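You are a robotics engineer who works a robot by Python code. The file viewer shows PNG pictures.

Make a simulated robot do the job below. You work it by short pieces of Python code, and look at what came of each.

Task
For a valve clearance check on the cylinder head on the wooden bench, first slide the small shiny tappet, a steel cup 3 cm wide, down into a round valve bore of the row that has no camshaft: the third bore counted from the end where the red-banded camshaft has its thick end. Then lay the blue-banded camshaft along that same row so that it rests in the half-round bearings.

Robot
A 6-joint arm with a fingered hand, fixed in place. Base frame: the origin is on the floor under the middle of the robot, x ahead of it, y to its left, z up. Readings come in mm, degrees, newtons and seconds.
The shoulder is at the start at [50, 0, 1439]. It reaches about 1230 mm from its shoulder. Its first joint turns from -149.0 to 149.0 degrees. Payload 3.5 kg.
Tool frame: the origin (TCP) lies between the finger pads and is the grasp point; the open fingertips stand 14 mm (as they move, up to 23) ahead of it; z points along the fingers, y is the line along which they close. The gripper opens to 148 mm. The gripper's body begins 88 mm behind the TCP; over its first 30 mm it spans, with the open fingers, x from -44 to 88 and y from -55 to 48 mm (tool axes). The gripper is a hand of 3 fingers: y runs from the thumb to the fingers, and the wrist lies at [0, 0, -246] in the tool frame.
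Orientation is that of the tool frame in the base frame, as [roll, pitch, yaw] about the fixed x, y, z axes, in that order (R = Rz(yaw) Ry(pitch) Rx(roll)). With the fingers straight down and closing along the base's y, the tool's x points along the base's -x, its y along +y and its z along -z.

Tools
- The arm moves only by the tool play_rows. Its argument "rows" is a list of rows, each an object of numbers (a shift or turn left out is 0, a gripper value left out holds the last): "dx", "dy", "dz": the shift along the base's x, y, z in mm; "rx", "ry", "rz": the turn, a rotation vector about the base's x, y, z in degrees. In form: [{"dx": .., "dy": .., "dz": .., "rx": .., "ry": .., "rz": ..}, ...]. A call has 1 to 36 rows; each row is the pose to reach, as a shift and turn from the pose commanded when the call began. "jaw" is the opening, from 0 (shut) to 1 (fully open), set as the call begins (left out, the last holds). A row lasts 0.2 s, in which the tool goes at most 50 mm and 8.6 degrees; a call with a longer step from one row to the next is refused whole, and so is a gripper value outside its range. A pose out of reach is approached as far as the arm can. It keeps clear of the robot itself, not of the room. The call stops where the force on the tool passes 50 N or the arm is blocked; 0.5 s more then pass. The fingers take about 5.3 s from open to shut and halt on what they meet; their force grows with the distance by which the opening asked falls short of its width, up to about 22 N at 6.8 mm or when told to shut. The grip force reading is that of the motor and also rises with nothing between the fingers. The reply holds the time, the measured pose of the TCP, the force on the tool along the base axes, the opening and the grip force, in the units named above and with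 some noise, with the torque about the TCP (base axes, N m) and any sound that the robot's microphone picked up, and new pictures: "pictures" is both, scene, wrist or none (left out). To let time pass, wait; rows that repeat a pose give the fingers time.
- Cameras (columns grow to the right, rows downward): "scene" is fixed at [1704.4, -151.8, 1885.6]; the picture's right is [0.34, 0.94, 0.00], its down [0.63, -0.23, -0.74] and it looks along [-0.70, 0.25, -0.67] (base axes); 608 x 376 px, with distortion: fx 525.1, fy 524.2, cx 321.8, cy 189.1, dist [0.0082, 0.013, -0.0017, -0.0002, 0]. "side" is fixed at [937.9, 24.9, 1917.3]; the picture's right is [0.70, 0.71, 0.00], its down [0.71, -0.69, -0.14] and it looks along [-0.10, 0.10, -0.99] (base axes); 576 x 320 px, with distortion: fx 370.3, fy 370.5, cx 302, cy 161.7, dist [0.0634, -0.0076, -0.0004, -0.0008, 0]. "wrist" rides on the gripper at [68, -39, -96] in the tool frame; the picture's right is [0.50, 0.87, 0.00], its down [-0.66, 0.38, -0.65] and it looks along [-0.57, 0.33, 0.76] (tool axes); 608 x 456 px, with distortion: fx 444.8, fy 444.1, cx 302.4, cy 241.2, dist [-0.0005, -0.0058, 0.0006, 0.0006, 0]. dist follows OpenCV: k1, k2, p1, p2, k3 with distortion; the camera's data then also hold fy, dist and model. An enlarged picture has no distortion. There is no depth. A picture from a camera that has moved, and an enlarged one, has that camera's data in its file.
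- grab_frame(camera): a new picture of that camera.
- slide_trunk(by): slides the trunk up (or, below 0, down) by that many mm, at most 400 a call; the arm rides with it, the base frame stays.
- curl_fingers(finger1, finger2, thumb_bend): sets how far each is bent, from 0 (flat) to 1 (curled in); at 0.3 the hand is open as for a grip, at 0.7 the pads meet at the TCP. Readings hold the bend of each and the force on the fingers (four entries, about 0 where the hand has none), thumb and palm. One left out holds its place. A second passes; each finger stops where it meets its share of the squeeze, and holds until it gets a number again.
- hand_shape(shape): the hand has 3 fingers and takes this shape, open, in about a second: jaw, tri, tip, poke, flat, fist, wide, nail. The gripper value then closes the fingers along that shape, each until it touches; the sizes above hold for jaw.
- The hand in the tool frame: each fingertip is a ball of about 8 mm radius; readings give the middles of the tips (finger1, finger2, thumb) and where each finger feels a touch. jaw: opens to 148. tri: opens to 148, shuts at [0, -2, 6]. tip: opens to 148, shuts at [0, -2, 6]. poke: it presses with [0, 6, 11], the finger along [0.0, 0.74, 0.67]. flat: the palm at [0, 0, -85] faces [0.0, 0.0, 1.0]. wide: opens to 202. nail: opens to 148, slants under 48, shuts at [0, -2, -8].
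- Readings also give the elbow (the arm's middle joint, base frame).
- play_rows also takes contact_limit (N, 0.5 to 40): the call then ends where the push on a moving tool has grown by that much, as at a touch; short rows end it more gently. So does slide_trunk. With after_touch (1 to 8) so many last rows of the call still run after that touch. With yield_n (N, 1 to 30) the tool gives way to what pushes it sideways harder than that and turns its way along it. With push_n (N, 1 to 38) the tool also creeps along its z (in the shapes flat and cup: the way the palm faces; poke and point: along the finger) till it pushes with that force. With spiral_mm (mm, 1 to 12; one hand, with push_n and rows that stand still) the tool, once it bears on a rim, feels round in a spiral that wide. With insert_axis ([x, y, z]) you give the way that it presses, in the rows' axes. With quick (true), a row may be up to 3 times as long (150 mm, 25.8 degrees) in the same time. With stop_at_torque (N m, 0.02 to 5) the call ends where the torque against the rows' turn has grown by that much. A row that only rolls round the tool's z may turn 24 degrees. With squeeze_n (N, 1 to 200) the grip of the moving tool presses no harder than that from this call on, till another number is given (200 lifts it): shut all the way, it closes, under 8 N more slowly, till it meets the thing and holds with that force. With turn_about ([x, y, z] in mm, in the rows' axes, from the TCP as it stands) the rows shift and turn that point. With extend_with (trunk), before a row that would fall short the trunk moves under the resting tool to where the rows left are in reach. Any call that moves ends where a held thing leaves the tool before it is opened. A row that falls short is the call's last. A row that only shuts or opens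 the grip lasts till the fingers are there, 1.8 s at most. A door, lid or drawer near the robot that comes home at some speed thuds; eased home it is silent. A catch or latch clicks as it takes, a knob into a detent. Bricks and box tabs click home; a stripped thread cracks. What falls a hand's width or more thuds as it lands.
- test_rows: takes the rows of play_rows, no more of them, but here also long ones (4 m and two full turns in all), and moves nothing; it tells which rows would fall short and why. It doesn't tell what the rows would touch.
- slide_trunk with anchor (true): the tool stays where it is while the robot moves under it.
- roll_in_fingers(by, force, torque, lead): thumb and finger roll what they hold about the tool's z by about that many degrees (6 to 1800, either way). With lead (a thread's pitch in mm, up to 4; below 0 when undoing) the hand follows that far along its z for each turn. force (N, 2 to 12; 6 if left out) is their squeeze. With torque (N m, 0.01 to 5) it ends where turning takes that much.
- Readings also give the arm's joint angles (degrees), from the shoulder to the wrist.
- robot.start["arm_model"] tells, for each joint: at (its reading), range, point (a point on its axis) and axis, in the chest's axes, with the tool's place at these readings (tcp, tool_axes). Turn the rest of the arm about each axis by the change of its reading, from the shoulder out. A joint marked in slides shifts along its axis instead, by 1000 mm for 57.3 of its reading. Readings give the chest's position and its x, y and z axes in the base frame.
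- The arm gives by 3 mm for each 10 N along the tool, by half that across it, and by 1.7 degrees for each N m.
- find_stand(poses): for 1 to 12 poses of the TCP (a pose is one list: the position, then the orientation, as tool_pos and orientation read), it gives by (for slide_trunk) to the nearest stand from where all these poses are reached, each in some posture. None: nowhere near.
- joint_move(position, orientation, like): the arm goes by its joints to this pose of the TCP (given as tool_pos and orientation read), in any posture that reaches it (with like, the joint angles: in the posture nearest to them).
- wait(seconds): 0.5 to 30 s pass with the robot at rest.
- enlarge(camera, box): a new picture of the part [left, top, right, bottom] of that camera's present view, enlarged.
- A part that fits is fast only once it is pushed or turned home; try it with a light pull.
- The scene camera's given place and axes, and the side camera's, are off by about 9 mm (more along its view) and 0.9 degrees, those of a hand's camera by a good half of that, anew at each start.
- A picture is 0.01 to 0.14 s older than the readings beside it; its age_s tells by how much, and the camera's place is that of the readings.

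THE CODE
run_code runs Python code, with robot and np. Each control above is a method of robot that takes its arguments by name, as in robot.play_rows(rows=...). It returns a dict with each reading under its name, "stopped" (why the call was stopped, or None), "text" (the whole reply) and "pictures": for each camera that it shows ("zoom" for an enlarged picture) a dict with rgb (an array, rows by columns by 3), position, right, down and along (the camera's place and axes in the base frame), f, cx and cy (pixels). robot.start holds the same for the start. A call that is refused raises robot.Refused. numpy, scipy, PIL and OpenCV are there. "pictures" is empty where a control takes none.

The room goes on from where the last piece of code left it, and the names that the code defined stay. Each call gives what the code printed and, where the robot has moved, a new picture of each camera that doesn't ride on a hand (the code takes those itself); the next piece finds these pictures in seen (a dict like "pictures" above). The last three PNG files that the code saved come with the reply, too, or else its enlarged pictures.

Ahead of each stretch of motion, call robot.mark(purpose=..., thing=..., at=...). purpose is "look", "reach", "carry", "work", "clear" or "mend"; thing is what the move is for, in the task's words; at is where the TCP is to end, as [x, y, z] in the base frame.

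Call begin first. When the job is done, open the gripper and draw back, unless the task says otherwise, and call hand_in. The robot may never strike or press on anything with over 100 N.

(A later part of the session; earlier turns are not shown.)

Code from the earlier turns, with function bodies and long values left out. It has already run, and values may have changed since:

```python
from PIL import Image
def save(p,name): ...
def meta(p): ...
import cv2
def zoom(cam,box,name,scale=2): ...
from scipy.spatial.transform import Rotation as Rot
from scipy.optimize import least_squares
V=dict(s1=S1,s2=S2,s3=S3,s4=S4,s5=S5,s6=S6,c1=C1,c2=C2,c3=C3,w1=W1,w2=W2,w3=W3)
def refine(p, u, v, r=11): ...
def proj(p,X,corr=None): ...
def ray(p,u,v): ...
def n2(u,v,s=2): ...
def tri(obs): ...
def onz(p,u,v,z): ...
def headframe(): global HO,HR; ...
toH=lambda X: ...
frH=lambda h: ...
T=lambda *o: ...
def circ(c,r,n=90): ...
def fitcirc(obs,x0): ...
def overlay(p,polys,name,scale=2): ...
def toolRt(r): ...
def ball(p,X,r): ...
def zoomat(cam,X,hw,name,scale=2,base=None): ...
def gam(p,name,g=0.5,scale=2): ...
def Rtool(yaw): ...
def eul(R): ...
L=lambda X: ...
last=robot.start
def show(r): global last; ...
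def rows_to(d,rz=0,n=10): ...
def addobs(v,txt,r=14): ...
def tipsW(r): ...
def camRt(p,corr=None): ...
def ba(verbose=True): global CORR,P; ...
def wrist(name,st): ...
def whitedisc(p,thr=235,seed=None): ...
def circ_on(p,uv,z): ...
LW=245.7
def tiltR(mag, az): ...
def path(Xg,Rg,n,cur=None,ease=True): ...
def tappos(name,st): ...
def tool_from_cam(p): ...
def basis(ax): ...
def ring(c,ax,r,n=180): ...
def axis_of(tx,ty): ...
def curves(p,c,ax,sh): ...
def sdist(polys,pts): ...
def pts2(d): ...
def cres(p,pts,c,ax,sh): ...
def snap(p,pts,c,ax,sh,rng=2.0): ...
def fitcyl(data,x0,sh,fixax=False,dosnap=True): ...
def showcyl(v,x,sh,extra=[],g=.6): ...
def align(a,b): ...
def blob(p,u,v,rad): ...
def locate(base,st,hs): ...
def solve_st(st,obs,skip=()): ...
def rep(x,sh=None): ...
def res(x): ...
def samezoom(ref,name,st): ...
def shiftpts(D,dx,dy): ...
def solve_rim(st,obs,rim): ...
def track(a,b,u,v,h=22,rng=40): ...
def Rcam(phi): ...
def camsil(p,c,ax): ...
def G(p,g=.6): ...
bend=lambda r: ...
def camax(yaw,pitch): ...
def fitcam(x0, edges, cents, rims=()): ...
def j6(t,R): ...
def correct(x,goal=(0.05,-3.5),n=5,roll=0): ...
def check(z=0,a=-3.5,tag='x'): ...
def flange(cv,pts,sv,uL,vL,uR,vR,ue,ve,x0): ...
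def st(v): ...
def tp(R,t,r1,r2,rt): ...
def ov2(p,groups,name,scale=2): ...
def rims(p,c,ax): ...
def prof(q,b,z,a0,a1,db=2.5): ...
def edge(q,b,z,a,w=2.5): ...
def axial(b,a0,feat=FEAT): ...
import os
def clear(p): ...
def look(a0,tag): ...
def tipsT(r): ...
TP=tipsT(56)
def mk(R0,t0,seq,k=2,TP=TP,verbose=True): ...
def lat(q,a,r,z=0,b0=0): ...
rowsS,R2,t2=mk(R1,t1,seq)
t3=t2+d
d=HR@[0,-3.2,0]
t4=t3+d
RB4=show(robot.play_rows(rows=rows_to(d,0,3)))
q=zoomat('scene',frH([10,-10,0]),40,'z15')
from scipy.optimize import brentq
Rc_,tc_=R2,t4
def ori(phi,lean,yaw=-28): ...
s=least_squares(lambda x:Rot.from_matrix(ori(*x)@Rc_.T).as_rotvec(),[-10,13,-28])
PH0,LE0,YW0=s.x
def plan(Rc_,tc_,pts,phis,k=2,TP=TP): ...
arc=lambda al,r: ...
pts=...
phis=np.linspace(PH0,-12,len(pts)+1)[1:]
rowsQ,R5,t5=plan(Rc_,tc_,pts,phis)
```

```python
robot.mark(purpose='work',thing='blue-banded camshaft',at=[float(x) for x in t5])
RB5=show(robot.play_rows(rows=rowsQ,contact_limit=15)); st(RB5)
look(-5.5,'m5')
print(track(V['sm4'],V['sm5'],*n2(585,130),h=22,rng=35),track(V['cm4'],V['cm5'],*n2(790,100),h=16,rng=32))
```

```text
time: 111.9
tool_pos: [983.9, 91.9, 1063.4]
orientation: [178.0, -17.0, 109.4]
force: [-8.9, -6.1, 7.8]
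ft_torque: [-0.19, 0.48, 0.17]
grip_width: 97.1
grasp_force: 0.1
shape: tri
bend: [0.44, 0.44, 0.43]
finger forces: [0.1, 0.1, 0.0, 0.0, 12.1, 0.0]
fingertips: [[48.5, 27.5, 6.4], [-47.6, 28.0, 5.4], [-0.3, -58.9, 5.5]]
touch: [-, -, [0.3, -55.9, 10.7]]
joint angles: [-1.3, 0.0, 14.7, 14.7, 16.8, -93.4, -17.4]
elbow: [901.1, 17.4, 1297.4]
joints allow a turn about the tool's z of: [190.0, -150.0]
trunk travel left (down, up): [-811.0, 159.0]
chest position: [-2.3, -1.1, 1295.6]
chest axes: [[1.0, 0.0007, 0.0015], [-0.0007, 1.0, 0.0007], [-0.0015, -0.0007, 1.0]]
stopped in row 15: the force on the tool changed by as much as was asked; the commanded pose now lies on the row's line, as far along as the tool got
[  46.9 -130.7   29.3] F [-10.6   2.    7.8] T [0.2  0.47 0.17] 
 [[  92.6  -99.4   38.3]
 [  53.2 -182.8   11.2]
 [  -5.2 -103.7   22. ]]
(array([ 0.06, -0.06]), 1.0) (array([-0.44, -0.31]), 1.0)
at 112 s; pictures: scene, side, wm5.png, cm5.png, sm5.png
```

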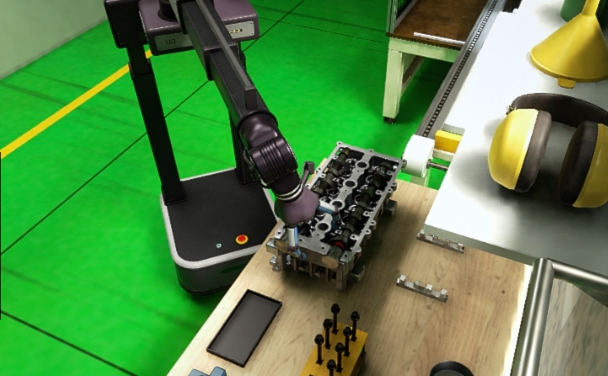

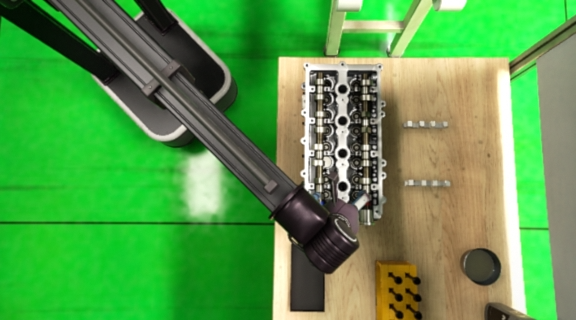

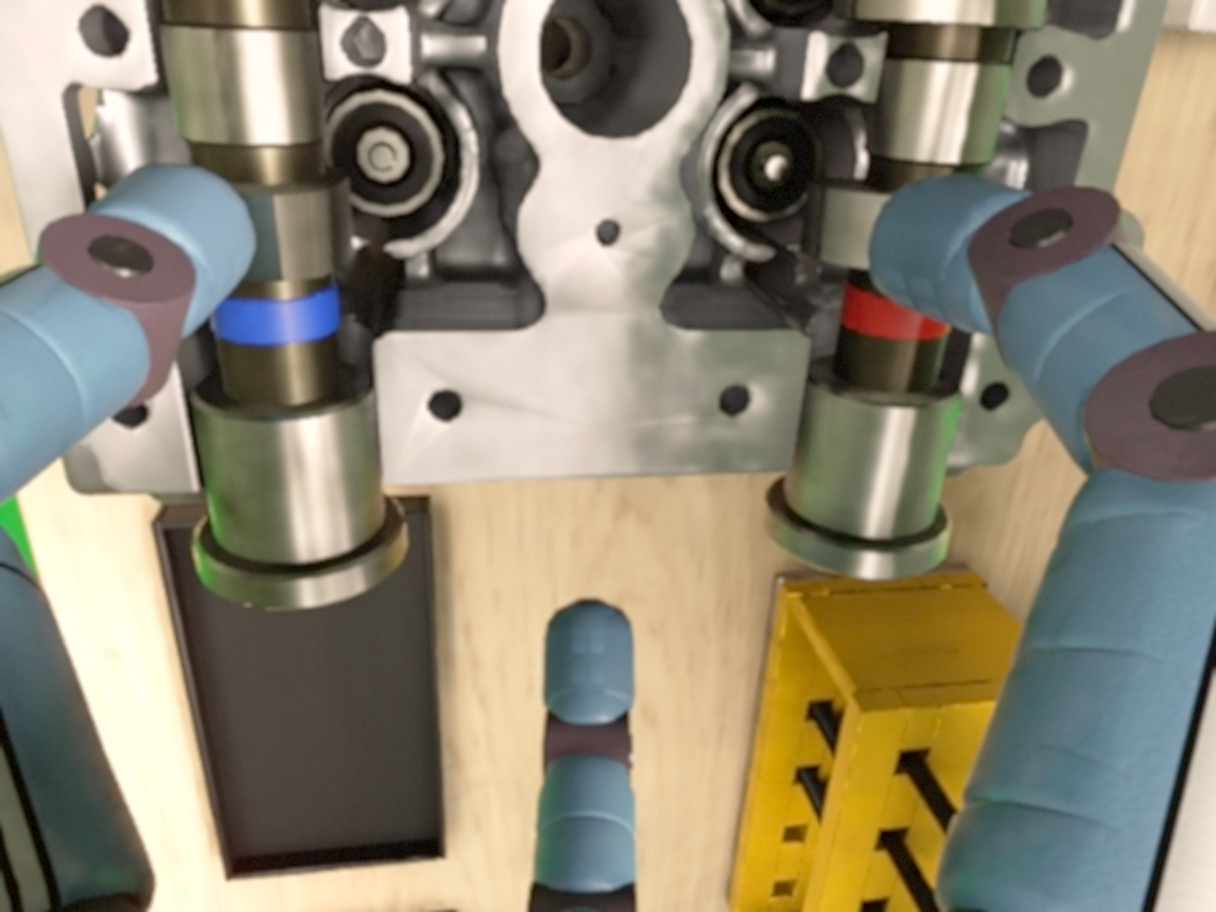

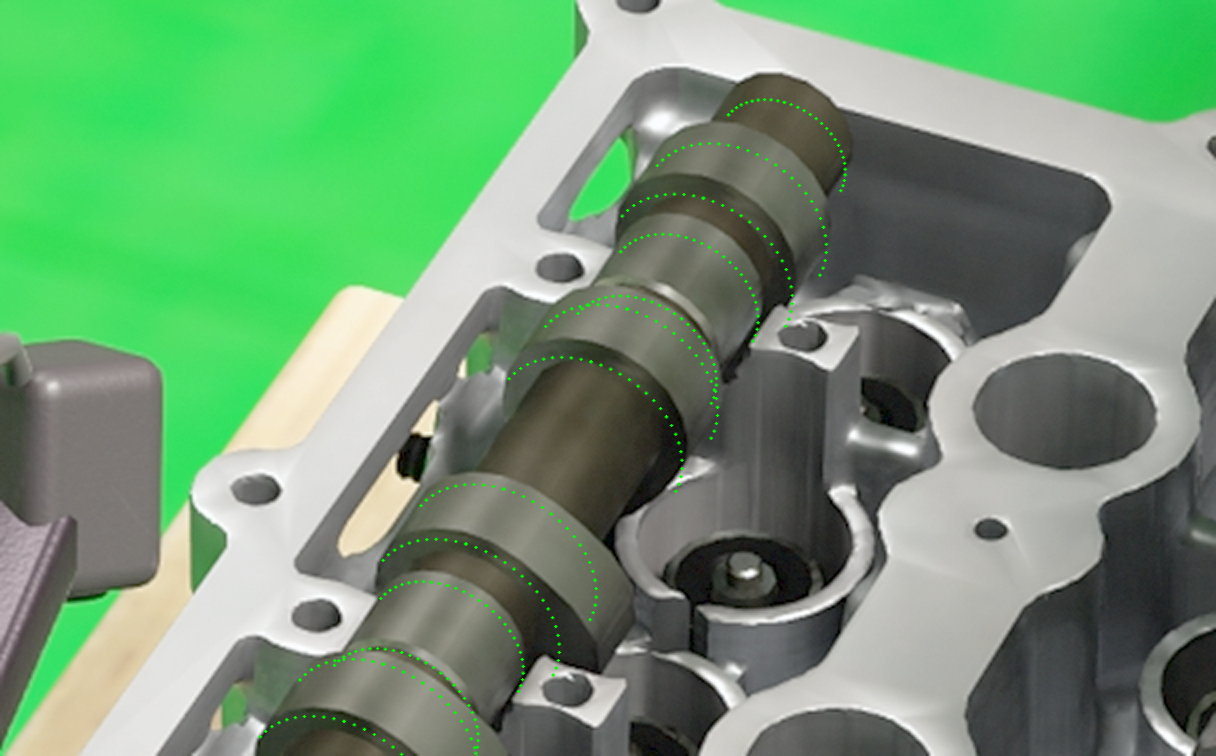

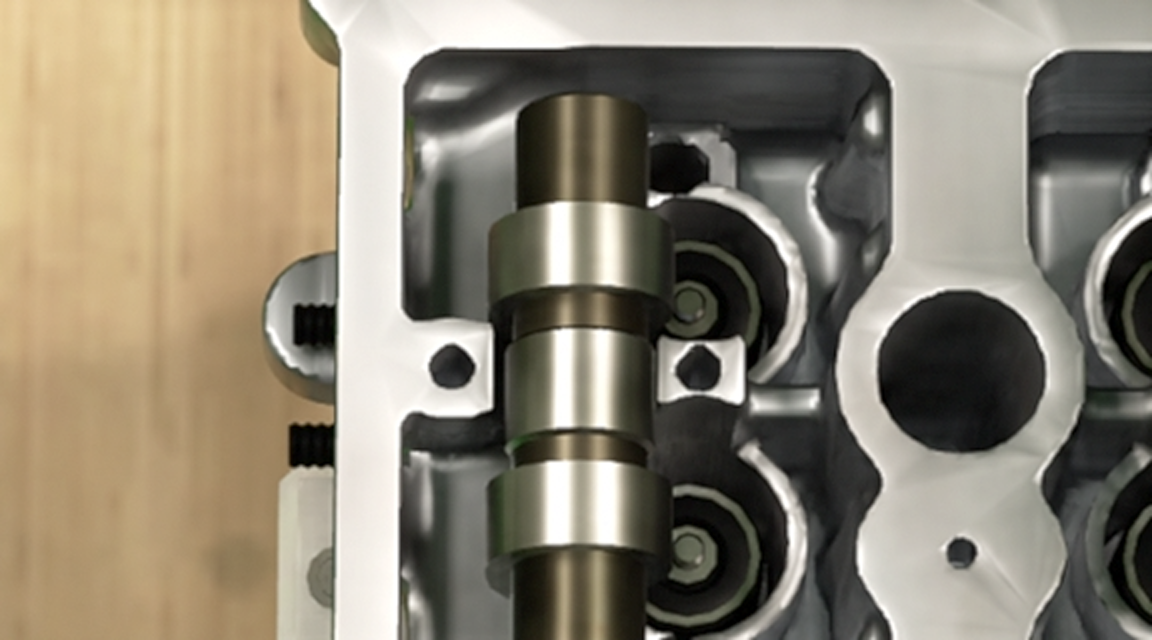

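```python
import re
def cmdpose():
    tp=np.array(last['fingertips']); out=[]
    for d in [(0,0,0),(.25,.25,.25),(.5,.5,.5),(.75,.75,.75)]:
        tx=robot.test_rows(rows=[dict(dx=d[0],dy=d[1],dz=d[2])])['text']
        out.append(np.array(eval(re.search(r'\[\[.*\]\]',tx).group(0)))-d)
    W=np.mean(out,0); Rr,_=Rot.align_vectors(W-W.mean(0),tp-tp.mean(0)); Rr=Rr.as_matrix(); return Rr,W.mean(0)-Rr@tp.mean(0)
Rk_,tk_=cmdpose(); print(Rot.from_matrix(Rk_).as_euler('xyz',degrees=True),toH(tk_),np.round([toH(tk_+Rk_@v) for v in TP],1),'wrist z',tk_[2]-LW*Rk_[2,2]-HO[2],tc_[2]-LW*Rc_[2,2]-HO[2])
print(least_squares(lambda x:Rot.from_matrix(ori(*x)@Rk_.T).as_rotvec(),[-10,13,-28]).x)
for ph in (23,24,25,26):
    Rg=Rcam(ph); tg=frH([0.6,154,4.3])-Rg@[0,-6.5,10]; print(ph,j6(tg,Rg),robot.find_stand(poses=[list(map(float,tg))+list(map(float,Rot.from_matrix(Rg).as_euler('xyz',degrees=True)))])['text'])
```

```text
[176.59 -17.57 108.9 ] [  52.48 -133.97   27.93] [[  98.8 -103.7   38.4]
 [  58.2 -186.8    9.2]
 [   3.8 -107.1   19. ]] wrist z 261.7608074560212 262.2182941801125
[-11.04  14.16 -27.94]
23 -111.31282774317084 by: None
24 -112.24755278393388 by: None
25 -113.18228412075061 by: None
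26 -114.11693904439733 by: None
at 112 s; pictures: scene, side
```

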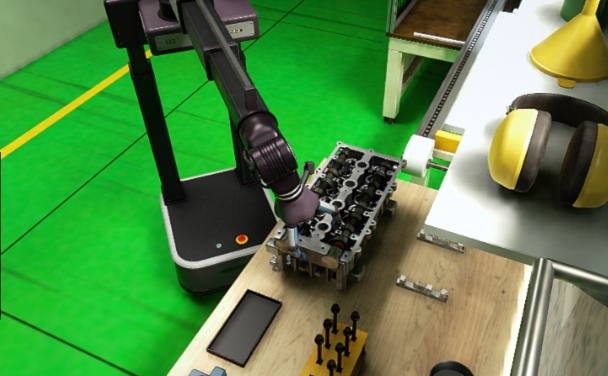

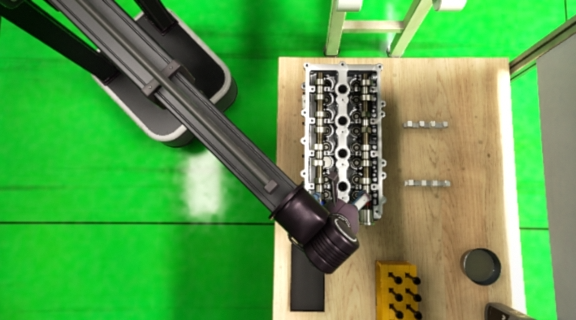

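```python
Rk_=ori(-11.04,14.16,YW0)
A_=-105.7
pts=[(0,-106.8,19.6),(-5,-106.3,22),(-7,A_,26),(-4,A_,30),(3,A_,31.5),(11,A_,30),(16.5,A_,26.5),(18,A_,22.5),(15.5,A_,20.3),(11.5,A_,20),(8,A_,20),(5.8,A_,20),(5,A_,20)]
rowsH,R6,t6=plan(Rk_,tk_,pts,[-11.04]*len(pts))
assert robot.test_rows(rows=rowsH)['text'].startswith('every')
robot.mark(purpose='mend',thing='blue-banded camshaft',at=[float(x) for x in t6])
RB6=show(robot.play_rows(rows=rowsH)); st(RB6)
look(-5.5,'m6')
print(track(V['sm5'],V['sm6'],*n2(585,130),h=22,rng=35),track(V['cm5'],V['cm6'],*n2(790,100),h=16,rng=32))
```

```text
14.5 [[95.0, -103.4, 39.0], [54.5, -186.4, 9.2], [-0.0, -106.8, 19.6]] f1-red 21.2
16.1 [[90.0, -102.9, 41.5], [49.9, -185.3, 9.5], [-5.0, -106.3, 22.0]] f1-red 25.5
18.4 [[87.9, -102.4, 45.6], [48.5, -183.7, 10.4], [-7.0, -105.7, 26.0]] f1-red 30.1
20.6 [[90.9, -102.4, 49.8], [52.1, -182.7, 11.5], [-4.0, -105.7, 30.0]] f1-red 32.6
21.3 [[97.9, -102.4, 51.3], [59.3, -182.3, 12.0], [3.0, -105.7, 31.5]] f1-red 31.9
20.6 [[105.9, -102.4, 49.8], [67.1, -182.7, 11.5], [11.0, -105.7, 30.0]] f1-red 28.9
18.7 [[111.4, -102.4, 46.2], [72.1, -183.6, 10.5], [16.5, -105.7, 26.5]] f1-red 25.0
16.4 [[112.9, -102.3, 42.0], [73.0, -184.6, 9.6], [18.0, -105.7, 22.5]] f1-red 20.9
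15.0 [[110.5, -102.3, 39.8], [70.1, -185.1, 9.3], [15.5, -105.7, 20.3]] f1-red 18.6
14.8 [[106.5, -102.3, 39.4], [66.1, -185.2, 9.3], [11.5, -105.7, 20.0]] f1-red 18.6
14.8 [[103.0, -102.3, 39.4], [62.6, -185.2, 9.3], [8.0, -105.7, 20.0]] f1-red 19.2
14.8 [[100.8, -102.3, 39.4], [60.4, -185.2, 9.3], [5.8, -105.7, 20.0]] f1-red 19.7
14.8 [[100.0, -102.3, 39.4], [59.6, -185.2, 9.3], [5.0, -105.7, 20.0]] f1-red 19.9
time: 115.1
tool_pos: [991.5, 100.5, 1064.5]
orientation: [177.2, -17.7, 108.8]
force: [7.0, 6.6, 6.6]
ft_torque: [-0.03, 0.26, -0.24]
grip_width: 90.6
grasp_force: 0.1
shape: tri
bend: [0.44, 0.44, 0.47]
finger forces: [0.0, 0.1, 0.0, 0.0, 12.9, 0.0]
fingertips: [[48.5, 27.5, 6.4], [-47.6, 28.0, 5.4], [-0.6, -49.8, 6.1]]
touch: [-, -, [-5.2, -56.4, 10.1]]
joint angles: [-1.4, 0.0, 14.8, 14.8, 17.8, -92.5, -16.5]
elbow: [904.1, 23.0, 1295.4]
joints allow a turn about the tool's z of: [190.0, -150.0]
trunk travel left (down, up): [-811.0, 159.0]
chest position: [0.3, 1.5, 1297.7]
chest axes: [[1.0, 0.0007, 0.0], [-0.0007, 1.0, -0.0007], [0.0, 0.0007, 1.0]]
[  58.3 -130.    30.4] F [ 9.6 -0.3  6.6] T [ 0.16  0.21 -0.24] 
 [[ 104.3  -99.4   40.3]
 [  64.2 -182.    12.1]
 [  14.8 -106.4   22.1]]
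(array([2.19, 0.44]), 1.0) (array([2.19, 1.44]), 1.0)
at 115 s; pictures: scene, side, wm6.png, cm6.png, sm6.png
```

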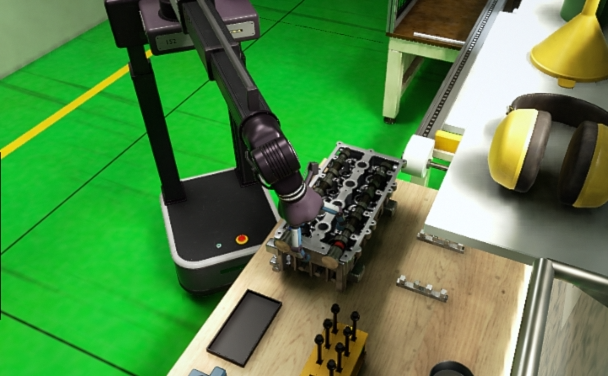

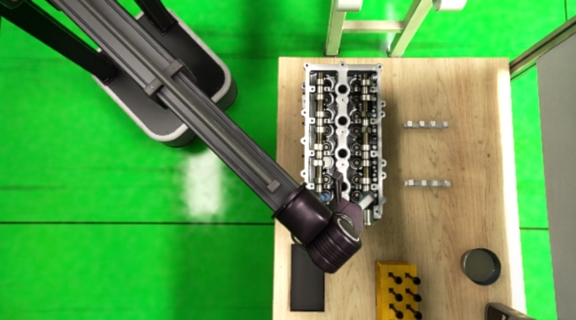

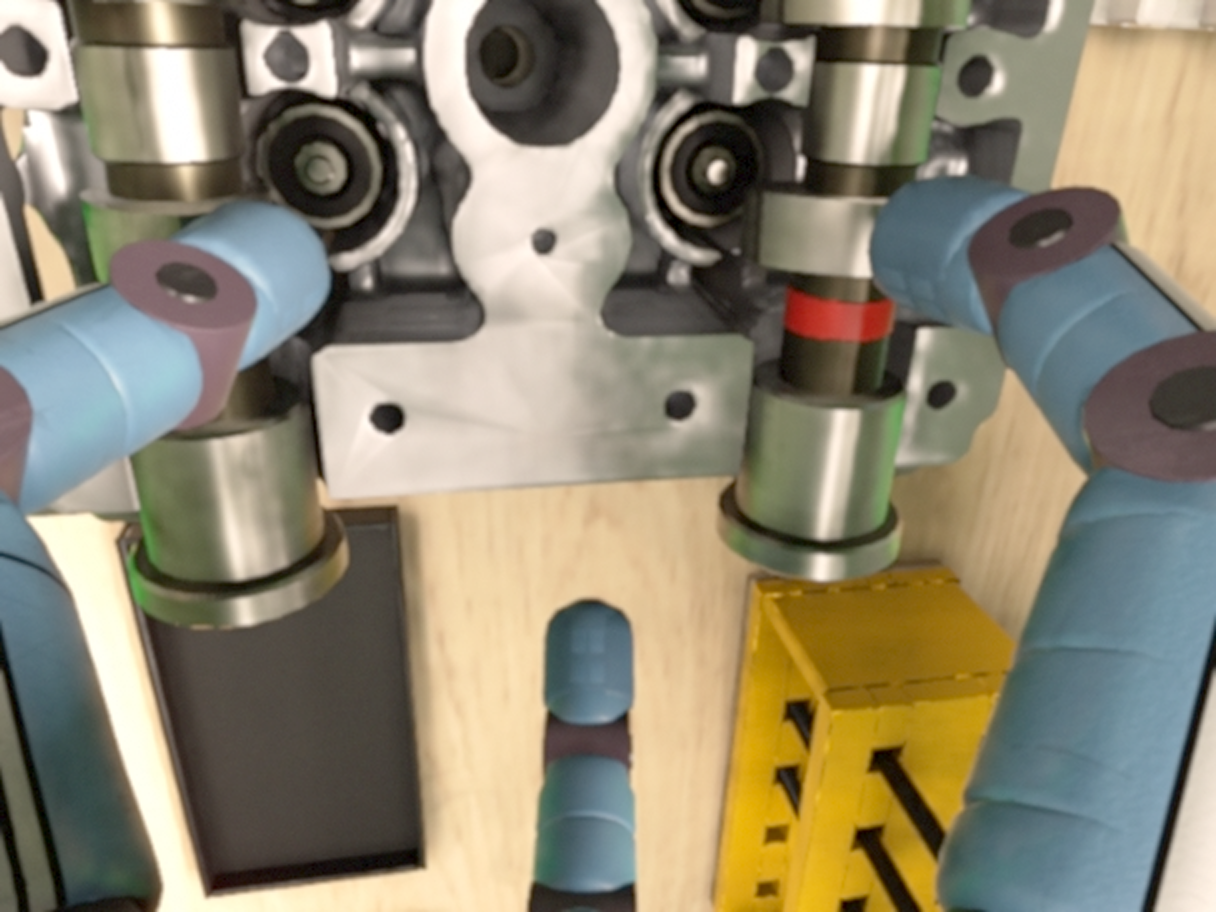

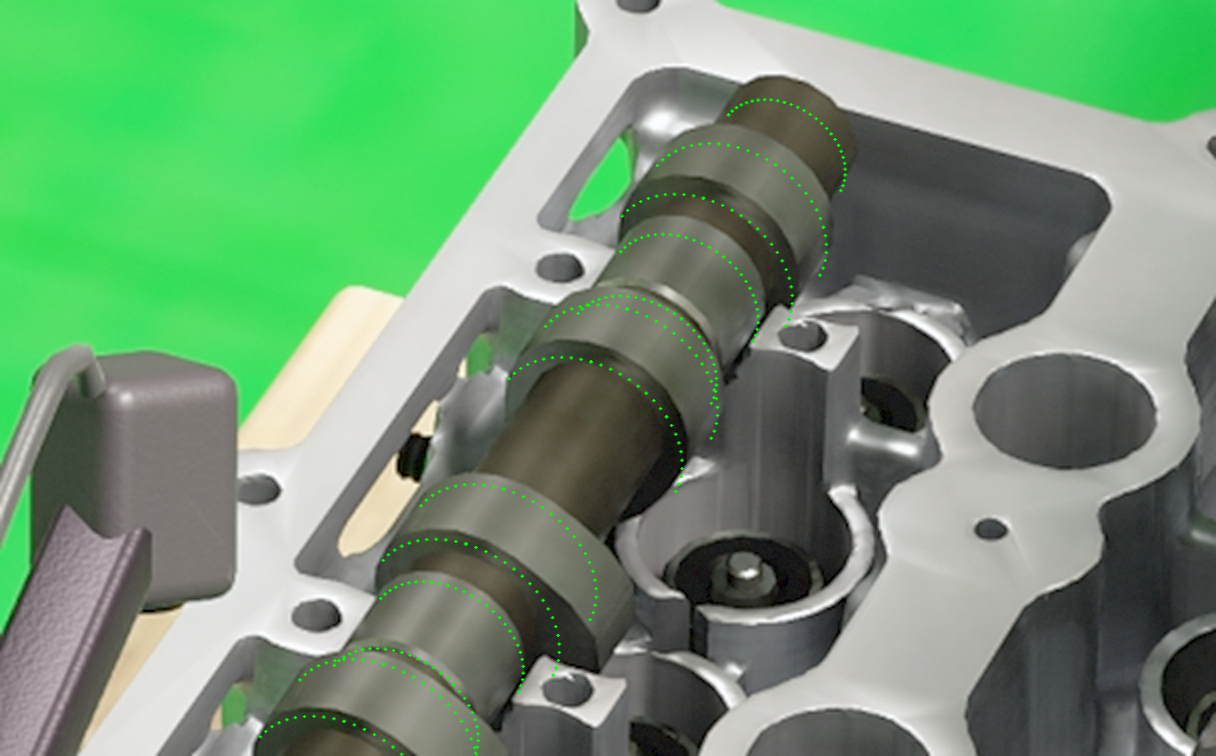

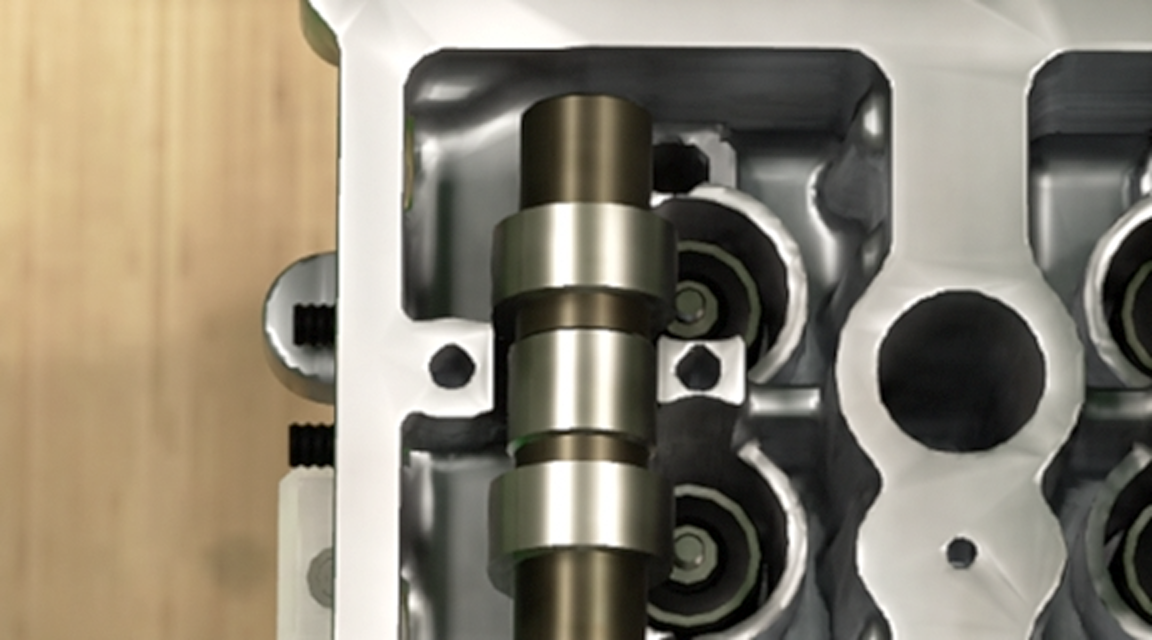

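```python
check(z=-0.8,a=-5.7,tag='m7')
q=zoomat('side',frH([55,-40,5]),45,'z16'); gam(q,'z16.png',.8)
def cen(q,a,r,z): 
    l=lat(q,a,r,z); return (round(float(l[0]),2),round(float(l[1]),2))
for a,r,z,k in [(188,9.4,5,'b'),(154,10.9,4.3,'b'),(115,9.4,3.5,'b'),(74,10.9,2.8,'b'),(36,9.4,2,'b'),(-44,9.4,1,'a')]:
    print(a,[cen(V[n+k],a,r,z) for n in ('sn5','sm1','sm7')])
for nm,k,(u,v) in [('tip','b',(565,105)),('J4','b',(565,205)),('s34','b',(565,320)),('J3','b',(563,440)),('s23','b',(563,560)),('s12','a',(577,120))]:
    print(nm,track(V['sm1'+k],V['sm7'+k],*n2(u,v),h=12,rng=5))
print(track(V['z14'],V['z16'],*n2(285,135),h=20,rng=6),track(V['z14'],V['z16'],*n2(285,345),h=20,rng=6))
os.remove('cm7.png'); os.remove('wm7.png')
```

```text
188 [(-7.9, 11.3), (-8.75, 10.05), (-8.2, 11.05)]
154 [(-11.75, 11.45), (-11.9, 11.45), (-11.8, 11.15)]
115 [(-8.45, 10.1), (-8.9, 9.05), (-8.75, 9.7)]
74 [(-11.85, 11.25), (-11.85, 11.7), (-11.85, 11.7)]
36 [(-8.6, 10.7), (-8.75, 10.2), (-9.25, 10.1)]
-44 [(-8.9, 10.3), (-9.0, 10.05), (-9.8, 9.55)]
tip (array([1.06, 1.94]), 0.99)
J4 (array([0.69, 2.19]), 1.0)
s34 (array([0.56, 0.31]), 1.0)
J3 (array([0.19, 2.44]), 1.0)
s23 (array([-0.44,  1.44]), 1.0)
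s12 (array([-1.44,  2.69]), 1.0)
(array([-1.56,  0.19]), 1.0) (array([-2.44,  0.56]), 0.99)
at 115 s; pictures: sm7.png, z16.png
```

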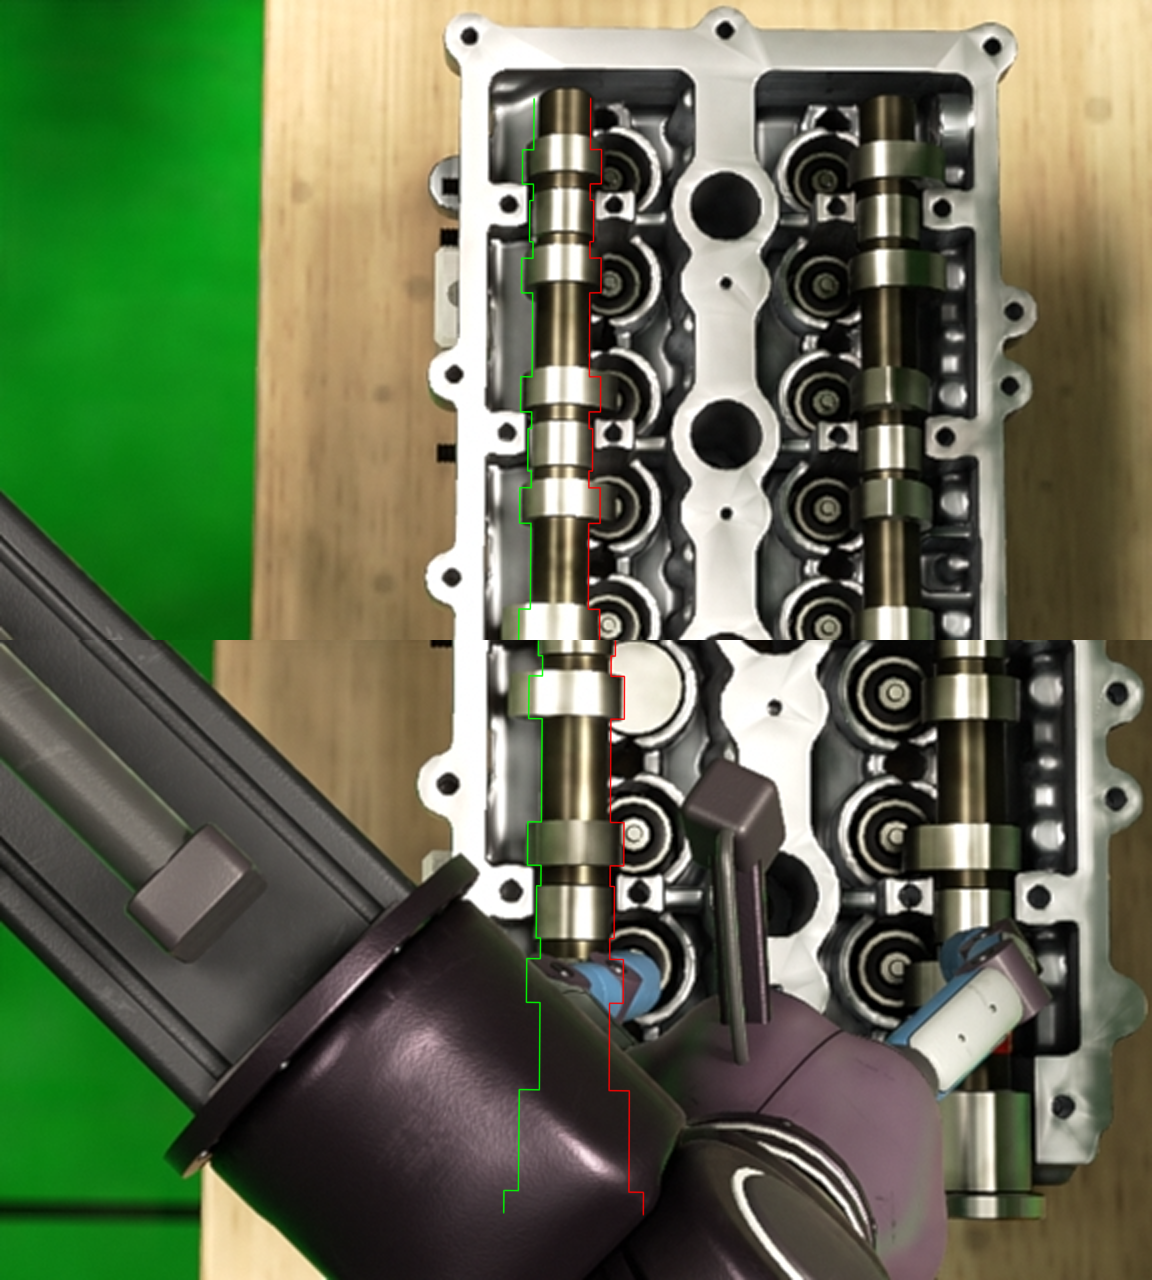

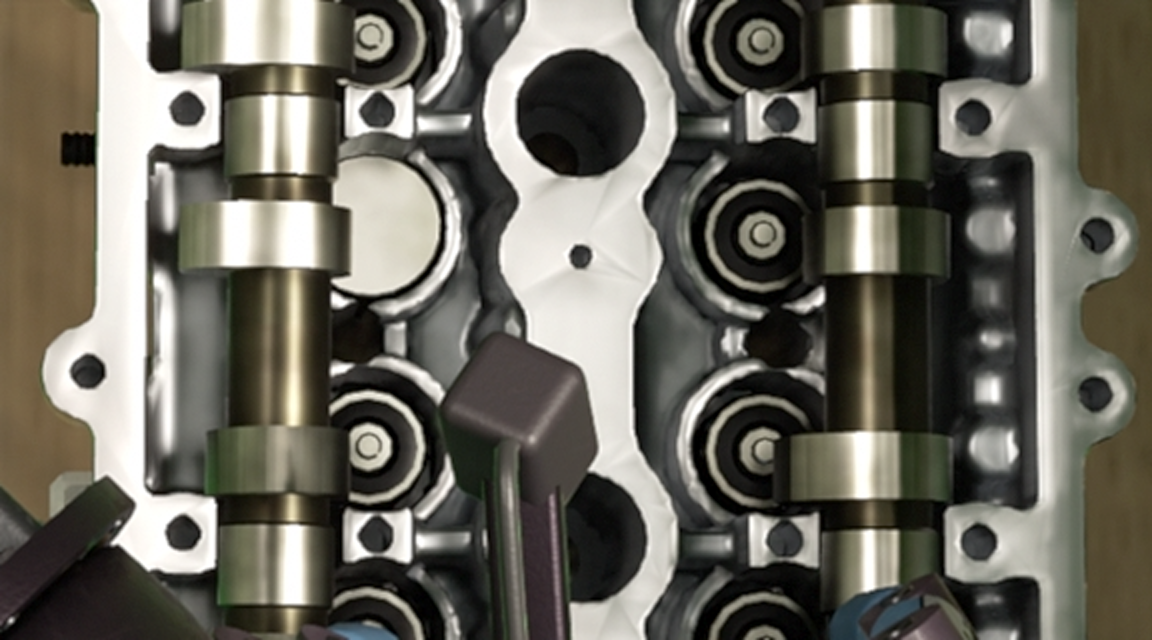

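```python
gam(V['w2'],'z1.png',1.1); gam(V['s2'],'z2.png',.8); gam(V['wi1'],'z3.png',.7)
```

```text
at 115 s; pictures: z1.png, z2.png, z3.png
```

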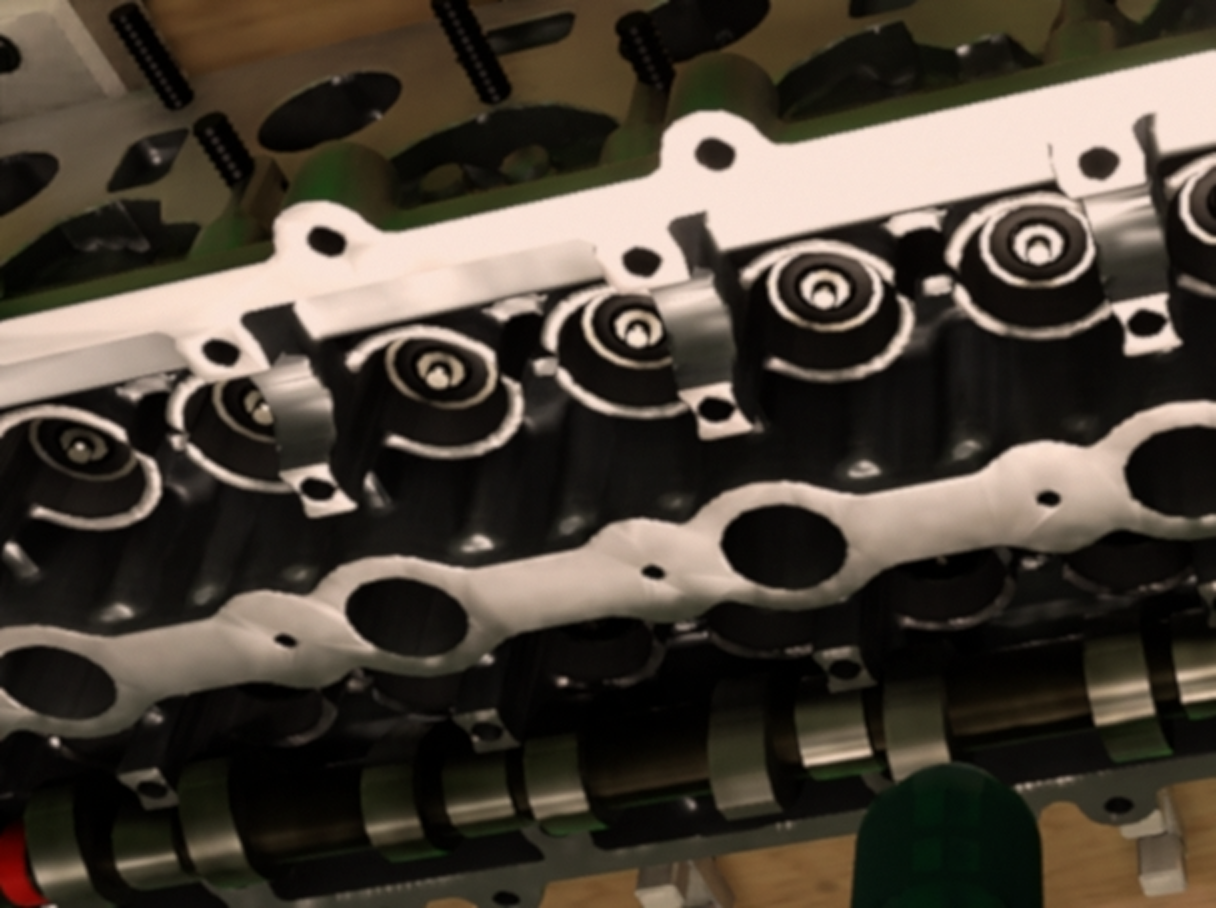

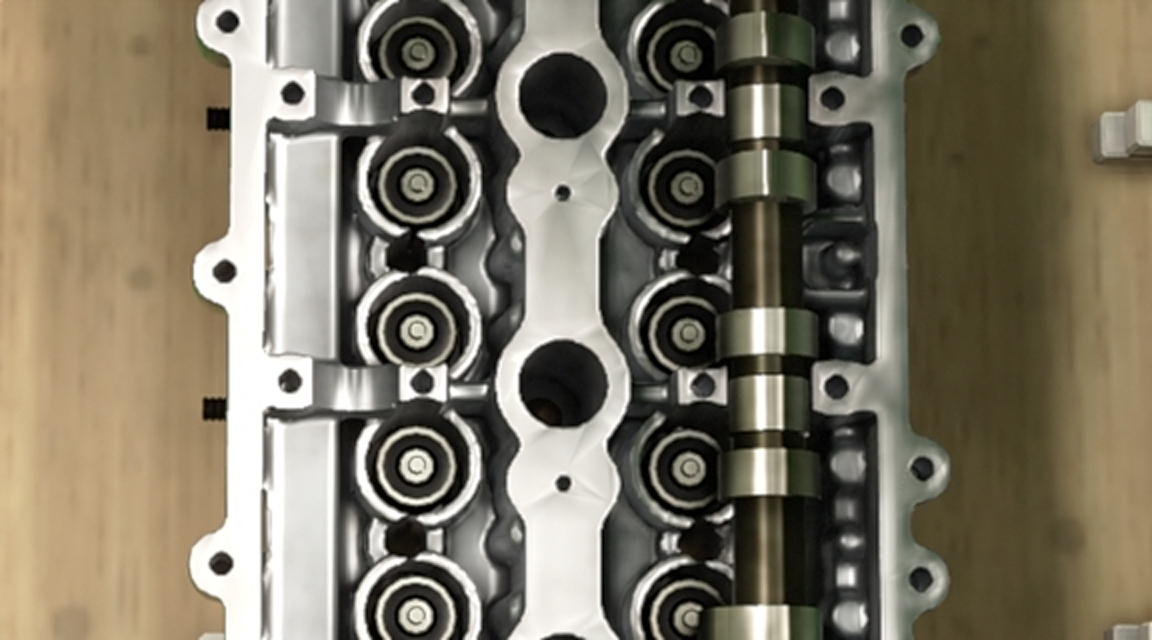

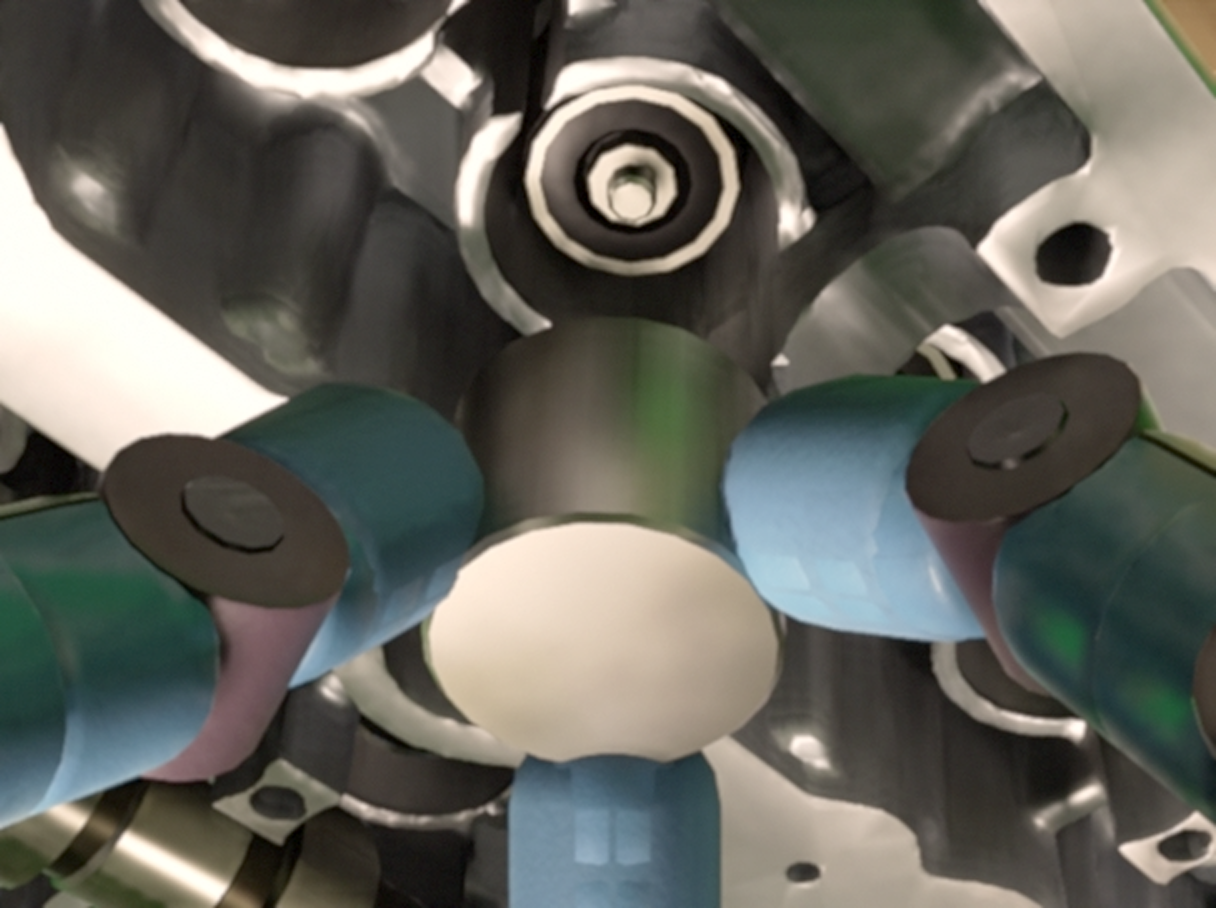

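```python
out=[]
for k,v in V.items():
    try:
        X=frH([262,-15,-97]); u=proj(v,X); h,w=v['rgb'].shape[:2]; D=(X-np.array(v['position']))@np.array(v['along'])
        if D>0 and -100<u[0]<w+100 and -100<u[1]<h+100 and v['f']/D>1.0: out.append(f"{k} {v['cam']} {np.round(u)} {v['f']/D:.1f}")
    except Exception as e: pass
print(' ; '.join(out))
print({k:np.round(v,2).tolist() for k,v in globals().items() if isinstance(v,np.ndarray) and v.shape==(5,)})
```

```text
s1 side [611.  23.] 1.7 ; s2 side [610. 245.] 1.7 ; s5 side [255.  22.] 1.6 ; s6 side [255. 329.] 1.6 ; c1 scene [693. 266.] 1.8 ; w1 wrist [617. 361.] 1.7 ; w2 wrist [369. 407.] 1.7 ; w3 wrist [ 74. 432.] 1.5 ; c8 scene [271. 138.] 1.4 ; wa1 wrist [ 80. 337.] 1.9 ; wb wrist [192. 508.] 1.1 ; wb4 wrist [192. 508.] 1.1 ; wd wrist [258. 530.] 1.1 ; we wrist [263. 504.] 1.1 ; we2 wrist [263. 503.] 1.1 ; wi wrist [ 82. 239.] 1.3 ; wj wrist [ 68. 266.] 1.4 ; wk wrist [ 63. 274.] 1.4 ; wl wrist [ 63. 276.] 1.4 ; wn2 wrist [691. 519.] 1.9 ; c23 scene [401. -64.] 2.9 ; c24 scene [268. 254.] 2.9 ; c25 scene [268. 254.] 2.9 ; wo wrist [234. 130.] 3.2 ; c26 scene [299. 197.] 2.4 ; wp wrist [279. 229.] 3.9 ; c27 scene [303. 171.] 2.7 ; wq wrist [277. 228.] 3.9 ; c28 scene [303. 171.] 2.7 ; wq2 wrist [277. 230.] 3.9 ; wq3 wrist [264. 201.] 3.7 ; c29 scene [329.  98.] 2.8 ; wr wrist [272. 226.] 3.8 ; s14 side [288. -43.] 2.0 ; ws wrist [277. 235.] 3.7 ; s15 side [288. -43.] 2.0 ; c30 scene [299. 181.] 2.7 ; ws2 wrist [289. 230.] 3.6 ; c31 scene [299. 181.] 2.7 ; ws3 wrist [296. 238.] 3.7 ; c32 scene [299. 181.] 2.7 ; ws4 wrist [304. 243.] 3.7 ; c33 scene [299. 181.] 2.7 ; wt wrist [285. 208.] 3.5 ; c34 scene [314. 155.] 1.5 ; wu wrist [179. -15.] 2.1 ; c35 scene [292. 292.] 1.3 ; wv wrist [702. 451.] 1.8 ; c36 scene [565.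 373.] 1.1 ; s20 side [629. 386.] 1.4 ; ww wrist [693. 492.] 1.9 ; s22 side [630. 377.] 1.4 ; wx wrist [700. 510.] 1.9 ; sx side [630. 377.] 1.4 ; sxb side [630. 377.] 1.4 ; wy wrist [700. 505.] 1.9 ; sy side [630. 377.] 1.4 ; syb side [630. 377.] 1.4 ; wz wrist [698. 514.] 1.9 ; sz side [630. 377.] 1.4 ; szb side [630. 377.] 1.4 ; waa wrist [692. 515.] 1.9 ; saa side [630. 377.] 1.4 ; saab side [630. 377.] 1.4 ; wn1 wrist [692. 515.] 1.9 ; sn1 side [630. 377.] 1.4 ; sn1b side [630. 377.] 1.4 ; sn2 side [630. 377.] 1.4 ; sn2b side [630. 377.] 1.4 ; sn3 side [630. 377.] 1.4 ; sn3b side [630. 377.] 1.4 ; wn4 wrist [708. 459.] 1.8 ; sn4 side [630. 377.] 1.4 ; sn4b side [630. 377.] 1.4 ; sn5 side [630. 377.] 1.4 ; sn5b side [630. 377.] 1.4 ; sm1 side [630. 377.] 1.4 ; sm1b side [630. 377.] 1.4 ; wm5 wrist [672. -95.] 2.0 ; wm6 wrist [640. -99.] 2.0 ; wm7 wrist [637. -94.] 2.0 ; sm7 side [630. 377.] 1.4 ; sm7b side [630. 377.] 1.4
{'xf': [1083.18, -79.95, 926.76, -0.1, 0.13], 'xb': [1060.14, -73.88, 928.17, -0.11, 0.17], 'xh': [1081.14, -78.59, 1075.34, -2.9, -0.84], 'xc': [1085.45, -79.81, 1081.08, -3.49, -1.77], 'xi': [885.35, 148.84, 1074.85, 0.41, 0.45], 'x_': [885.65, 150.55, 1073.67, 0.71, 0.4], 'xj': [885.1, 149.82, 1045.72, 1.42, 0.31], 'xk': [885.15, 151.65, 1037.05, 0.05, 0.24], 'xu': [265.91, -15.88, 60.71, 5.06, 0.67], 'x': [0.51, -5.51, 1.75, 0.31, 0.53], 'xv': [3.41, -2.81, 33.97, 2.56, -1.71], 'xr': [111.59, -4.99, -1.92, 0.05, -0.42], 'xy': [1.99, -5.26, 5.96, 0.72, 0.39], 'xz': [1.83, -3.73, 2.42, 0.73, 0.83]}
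at 115 s; pictures: none, as the robot has not moved
```

```python
up=lambda k,g=.75:cv2.resize(G(V[k],g)['rgb'],None,fx=2,fy=2,interpolation=cv2.INTER_CUBIC)
Image.fromarray(np.vstack([up('s6'),up('s5')])).save('z1.png'); gam(V['c8'],'z2.png',.6); gam(V['c26'],'z3.png',.6)
```

```text
at 115 s; pictures: z1.png, z2.png, z3.png
```

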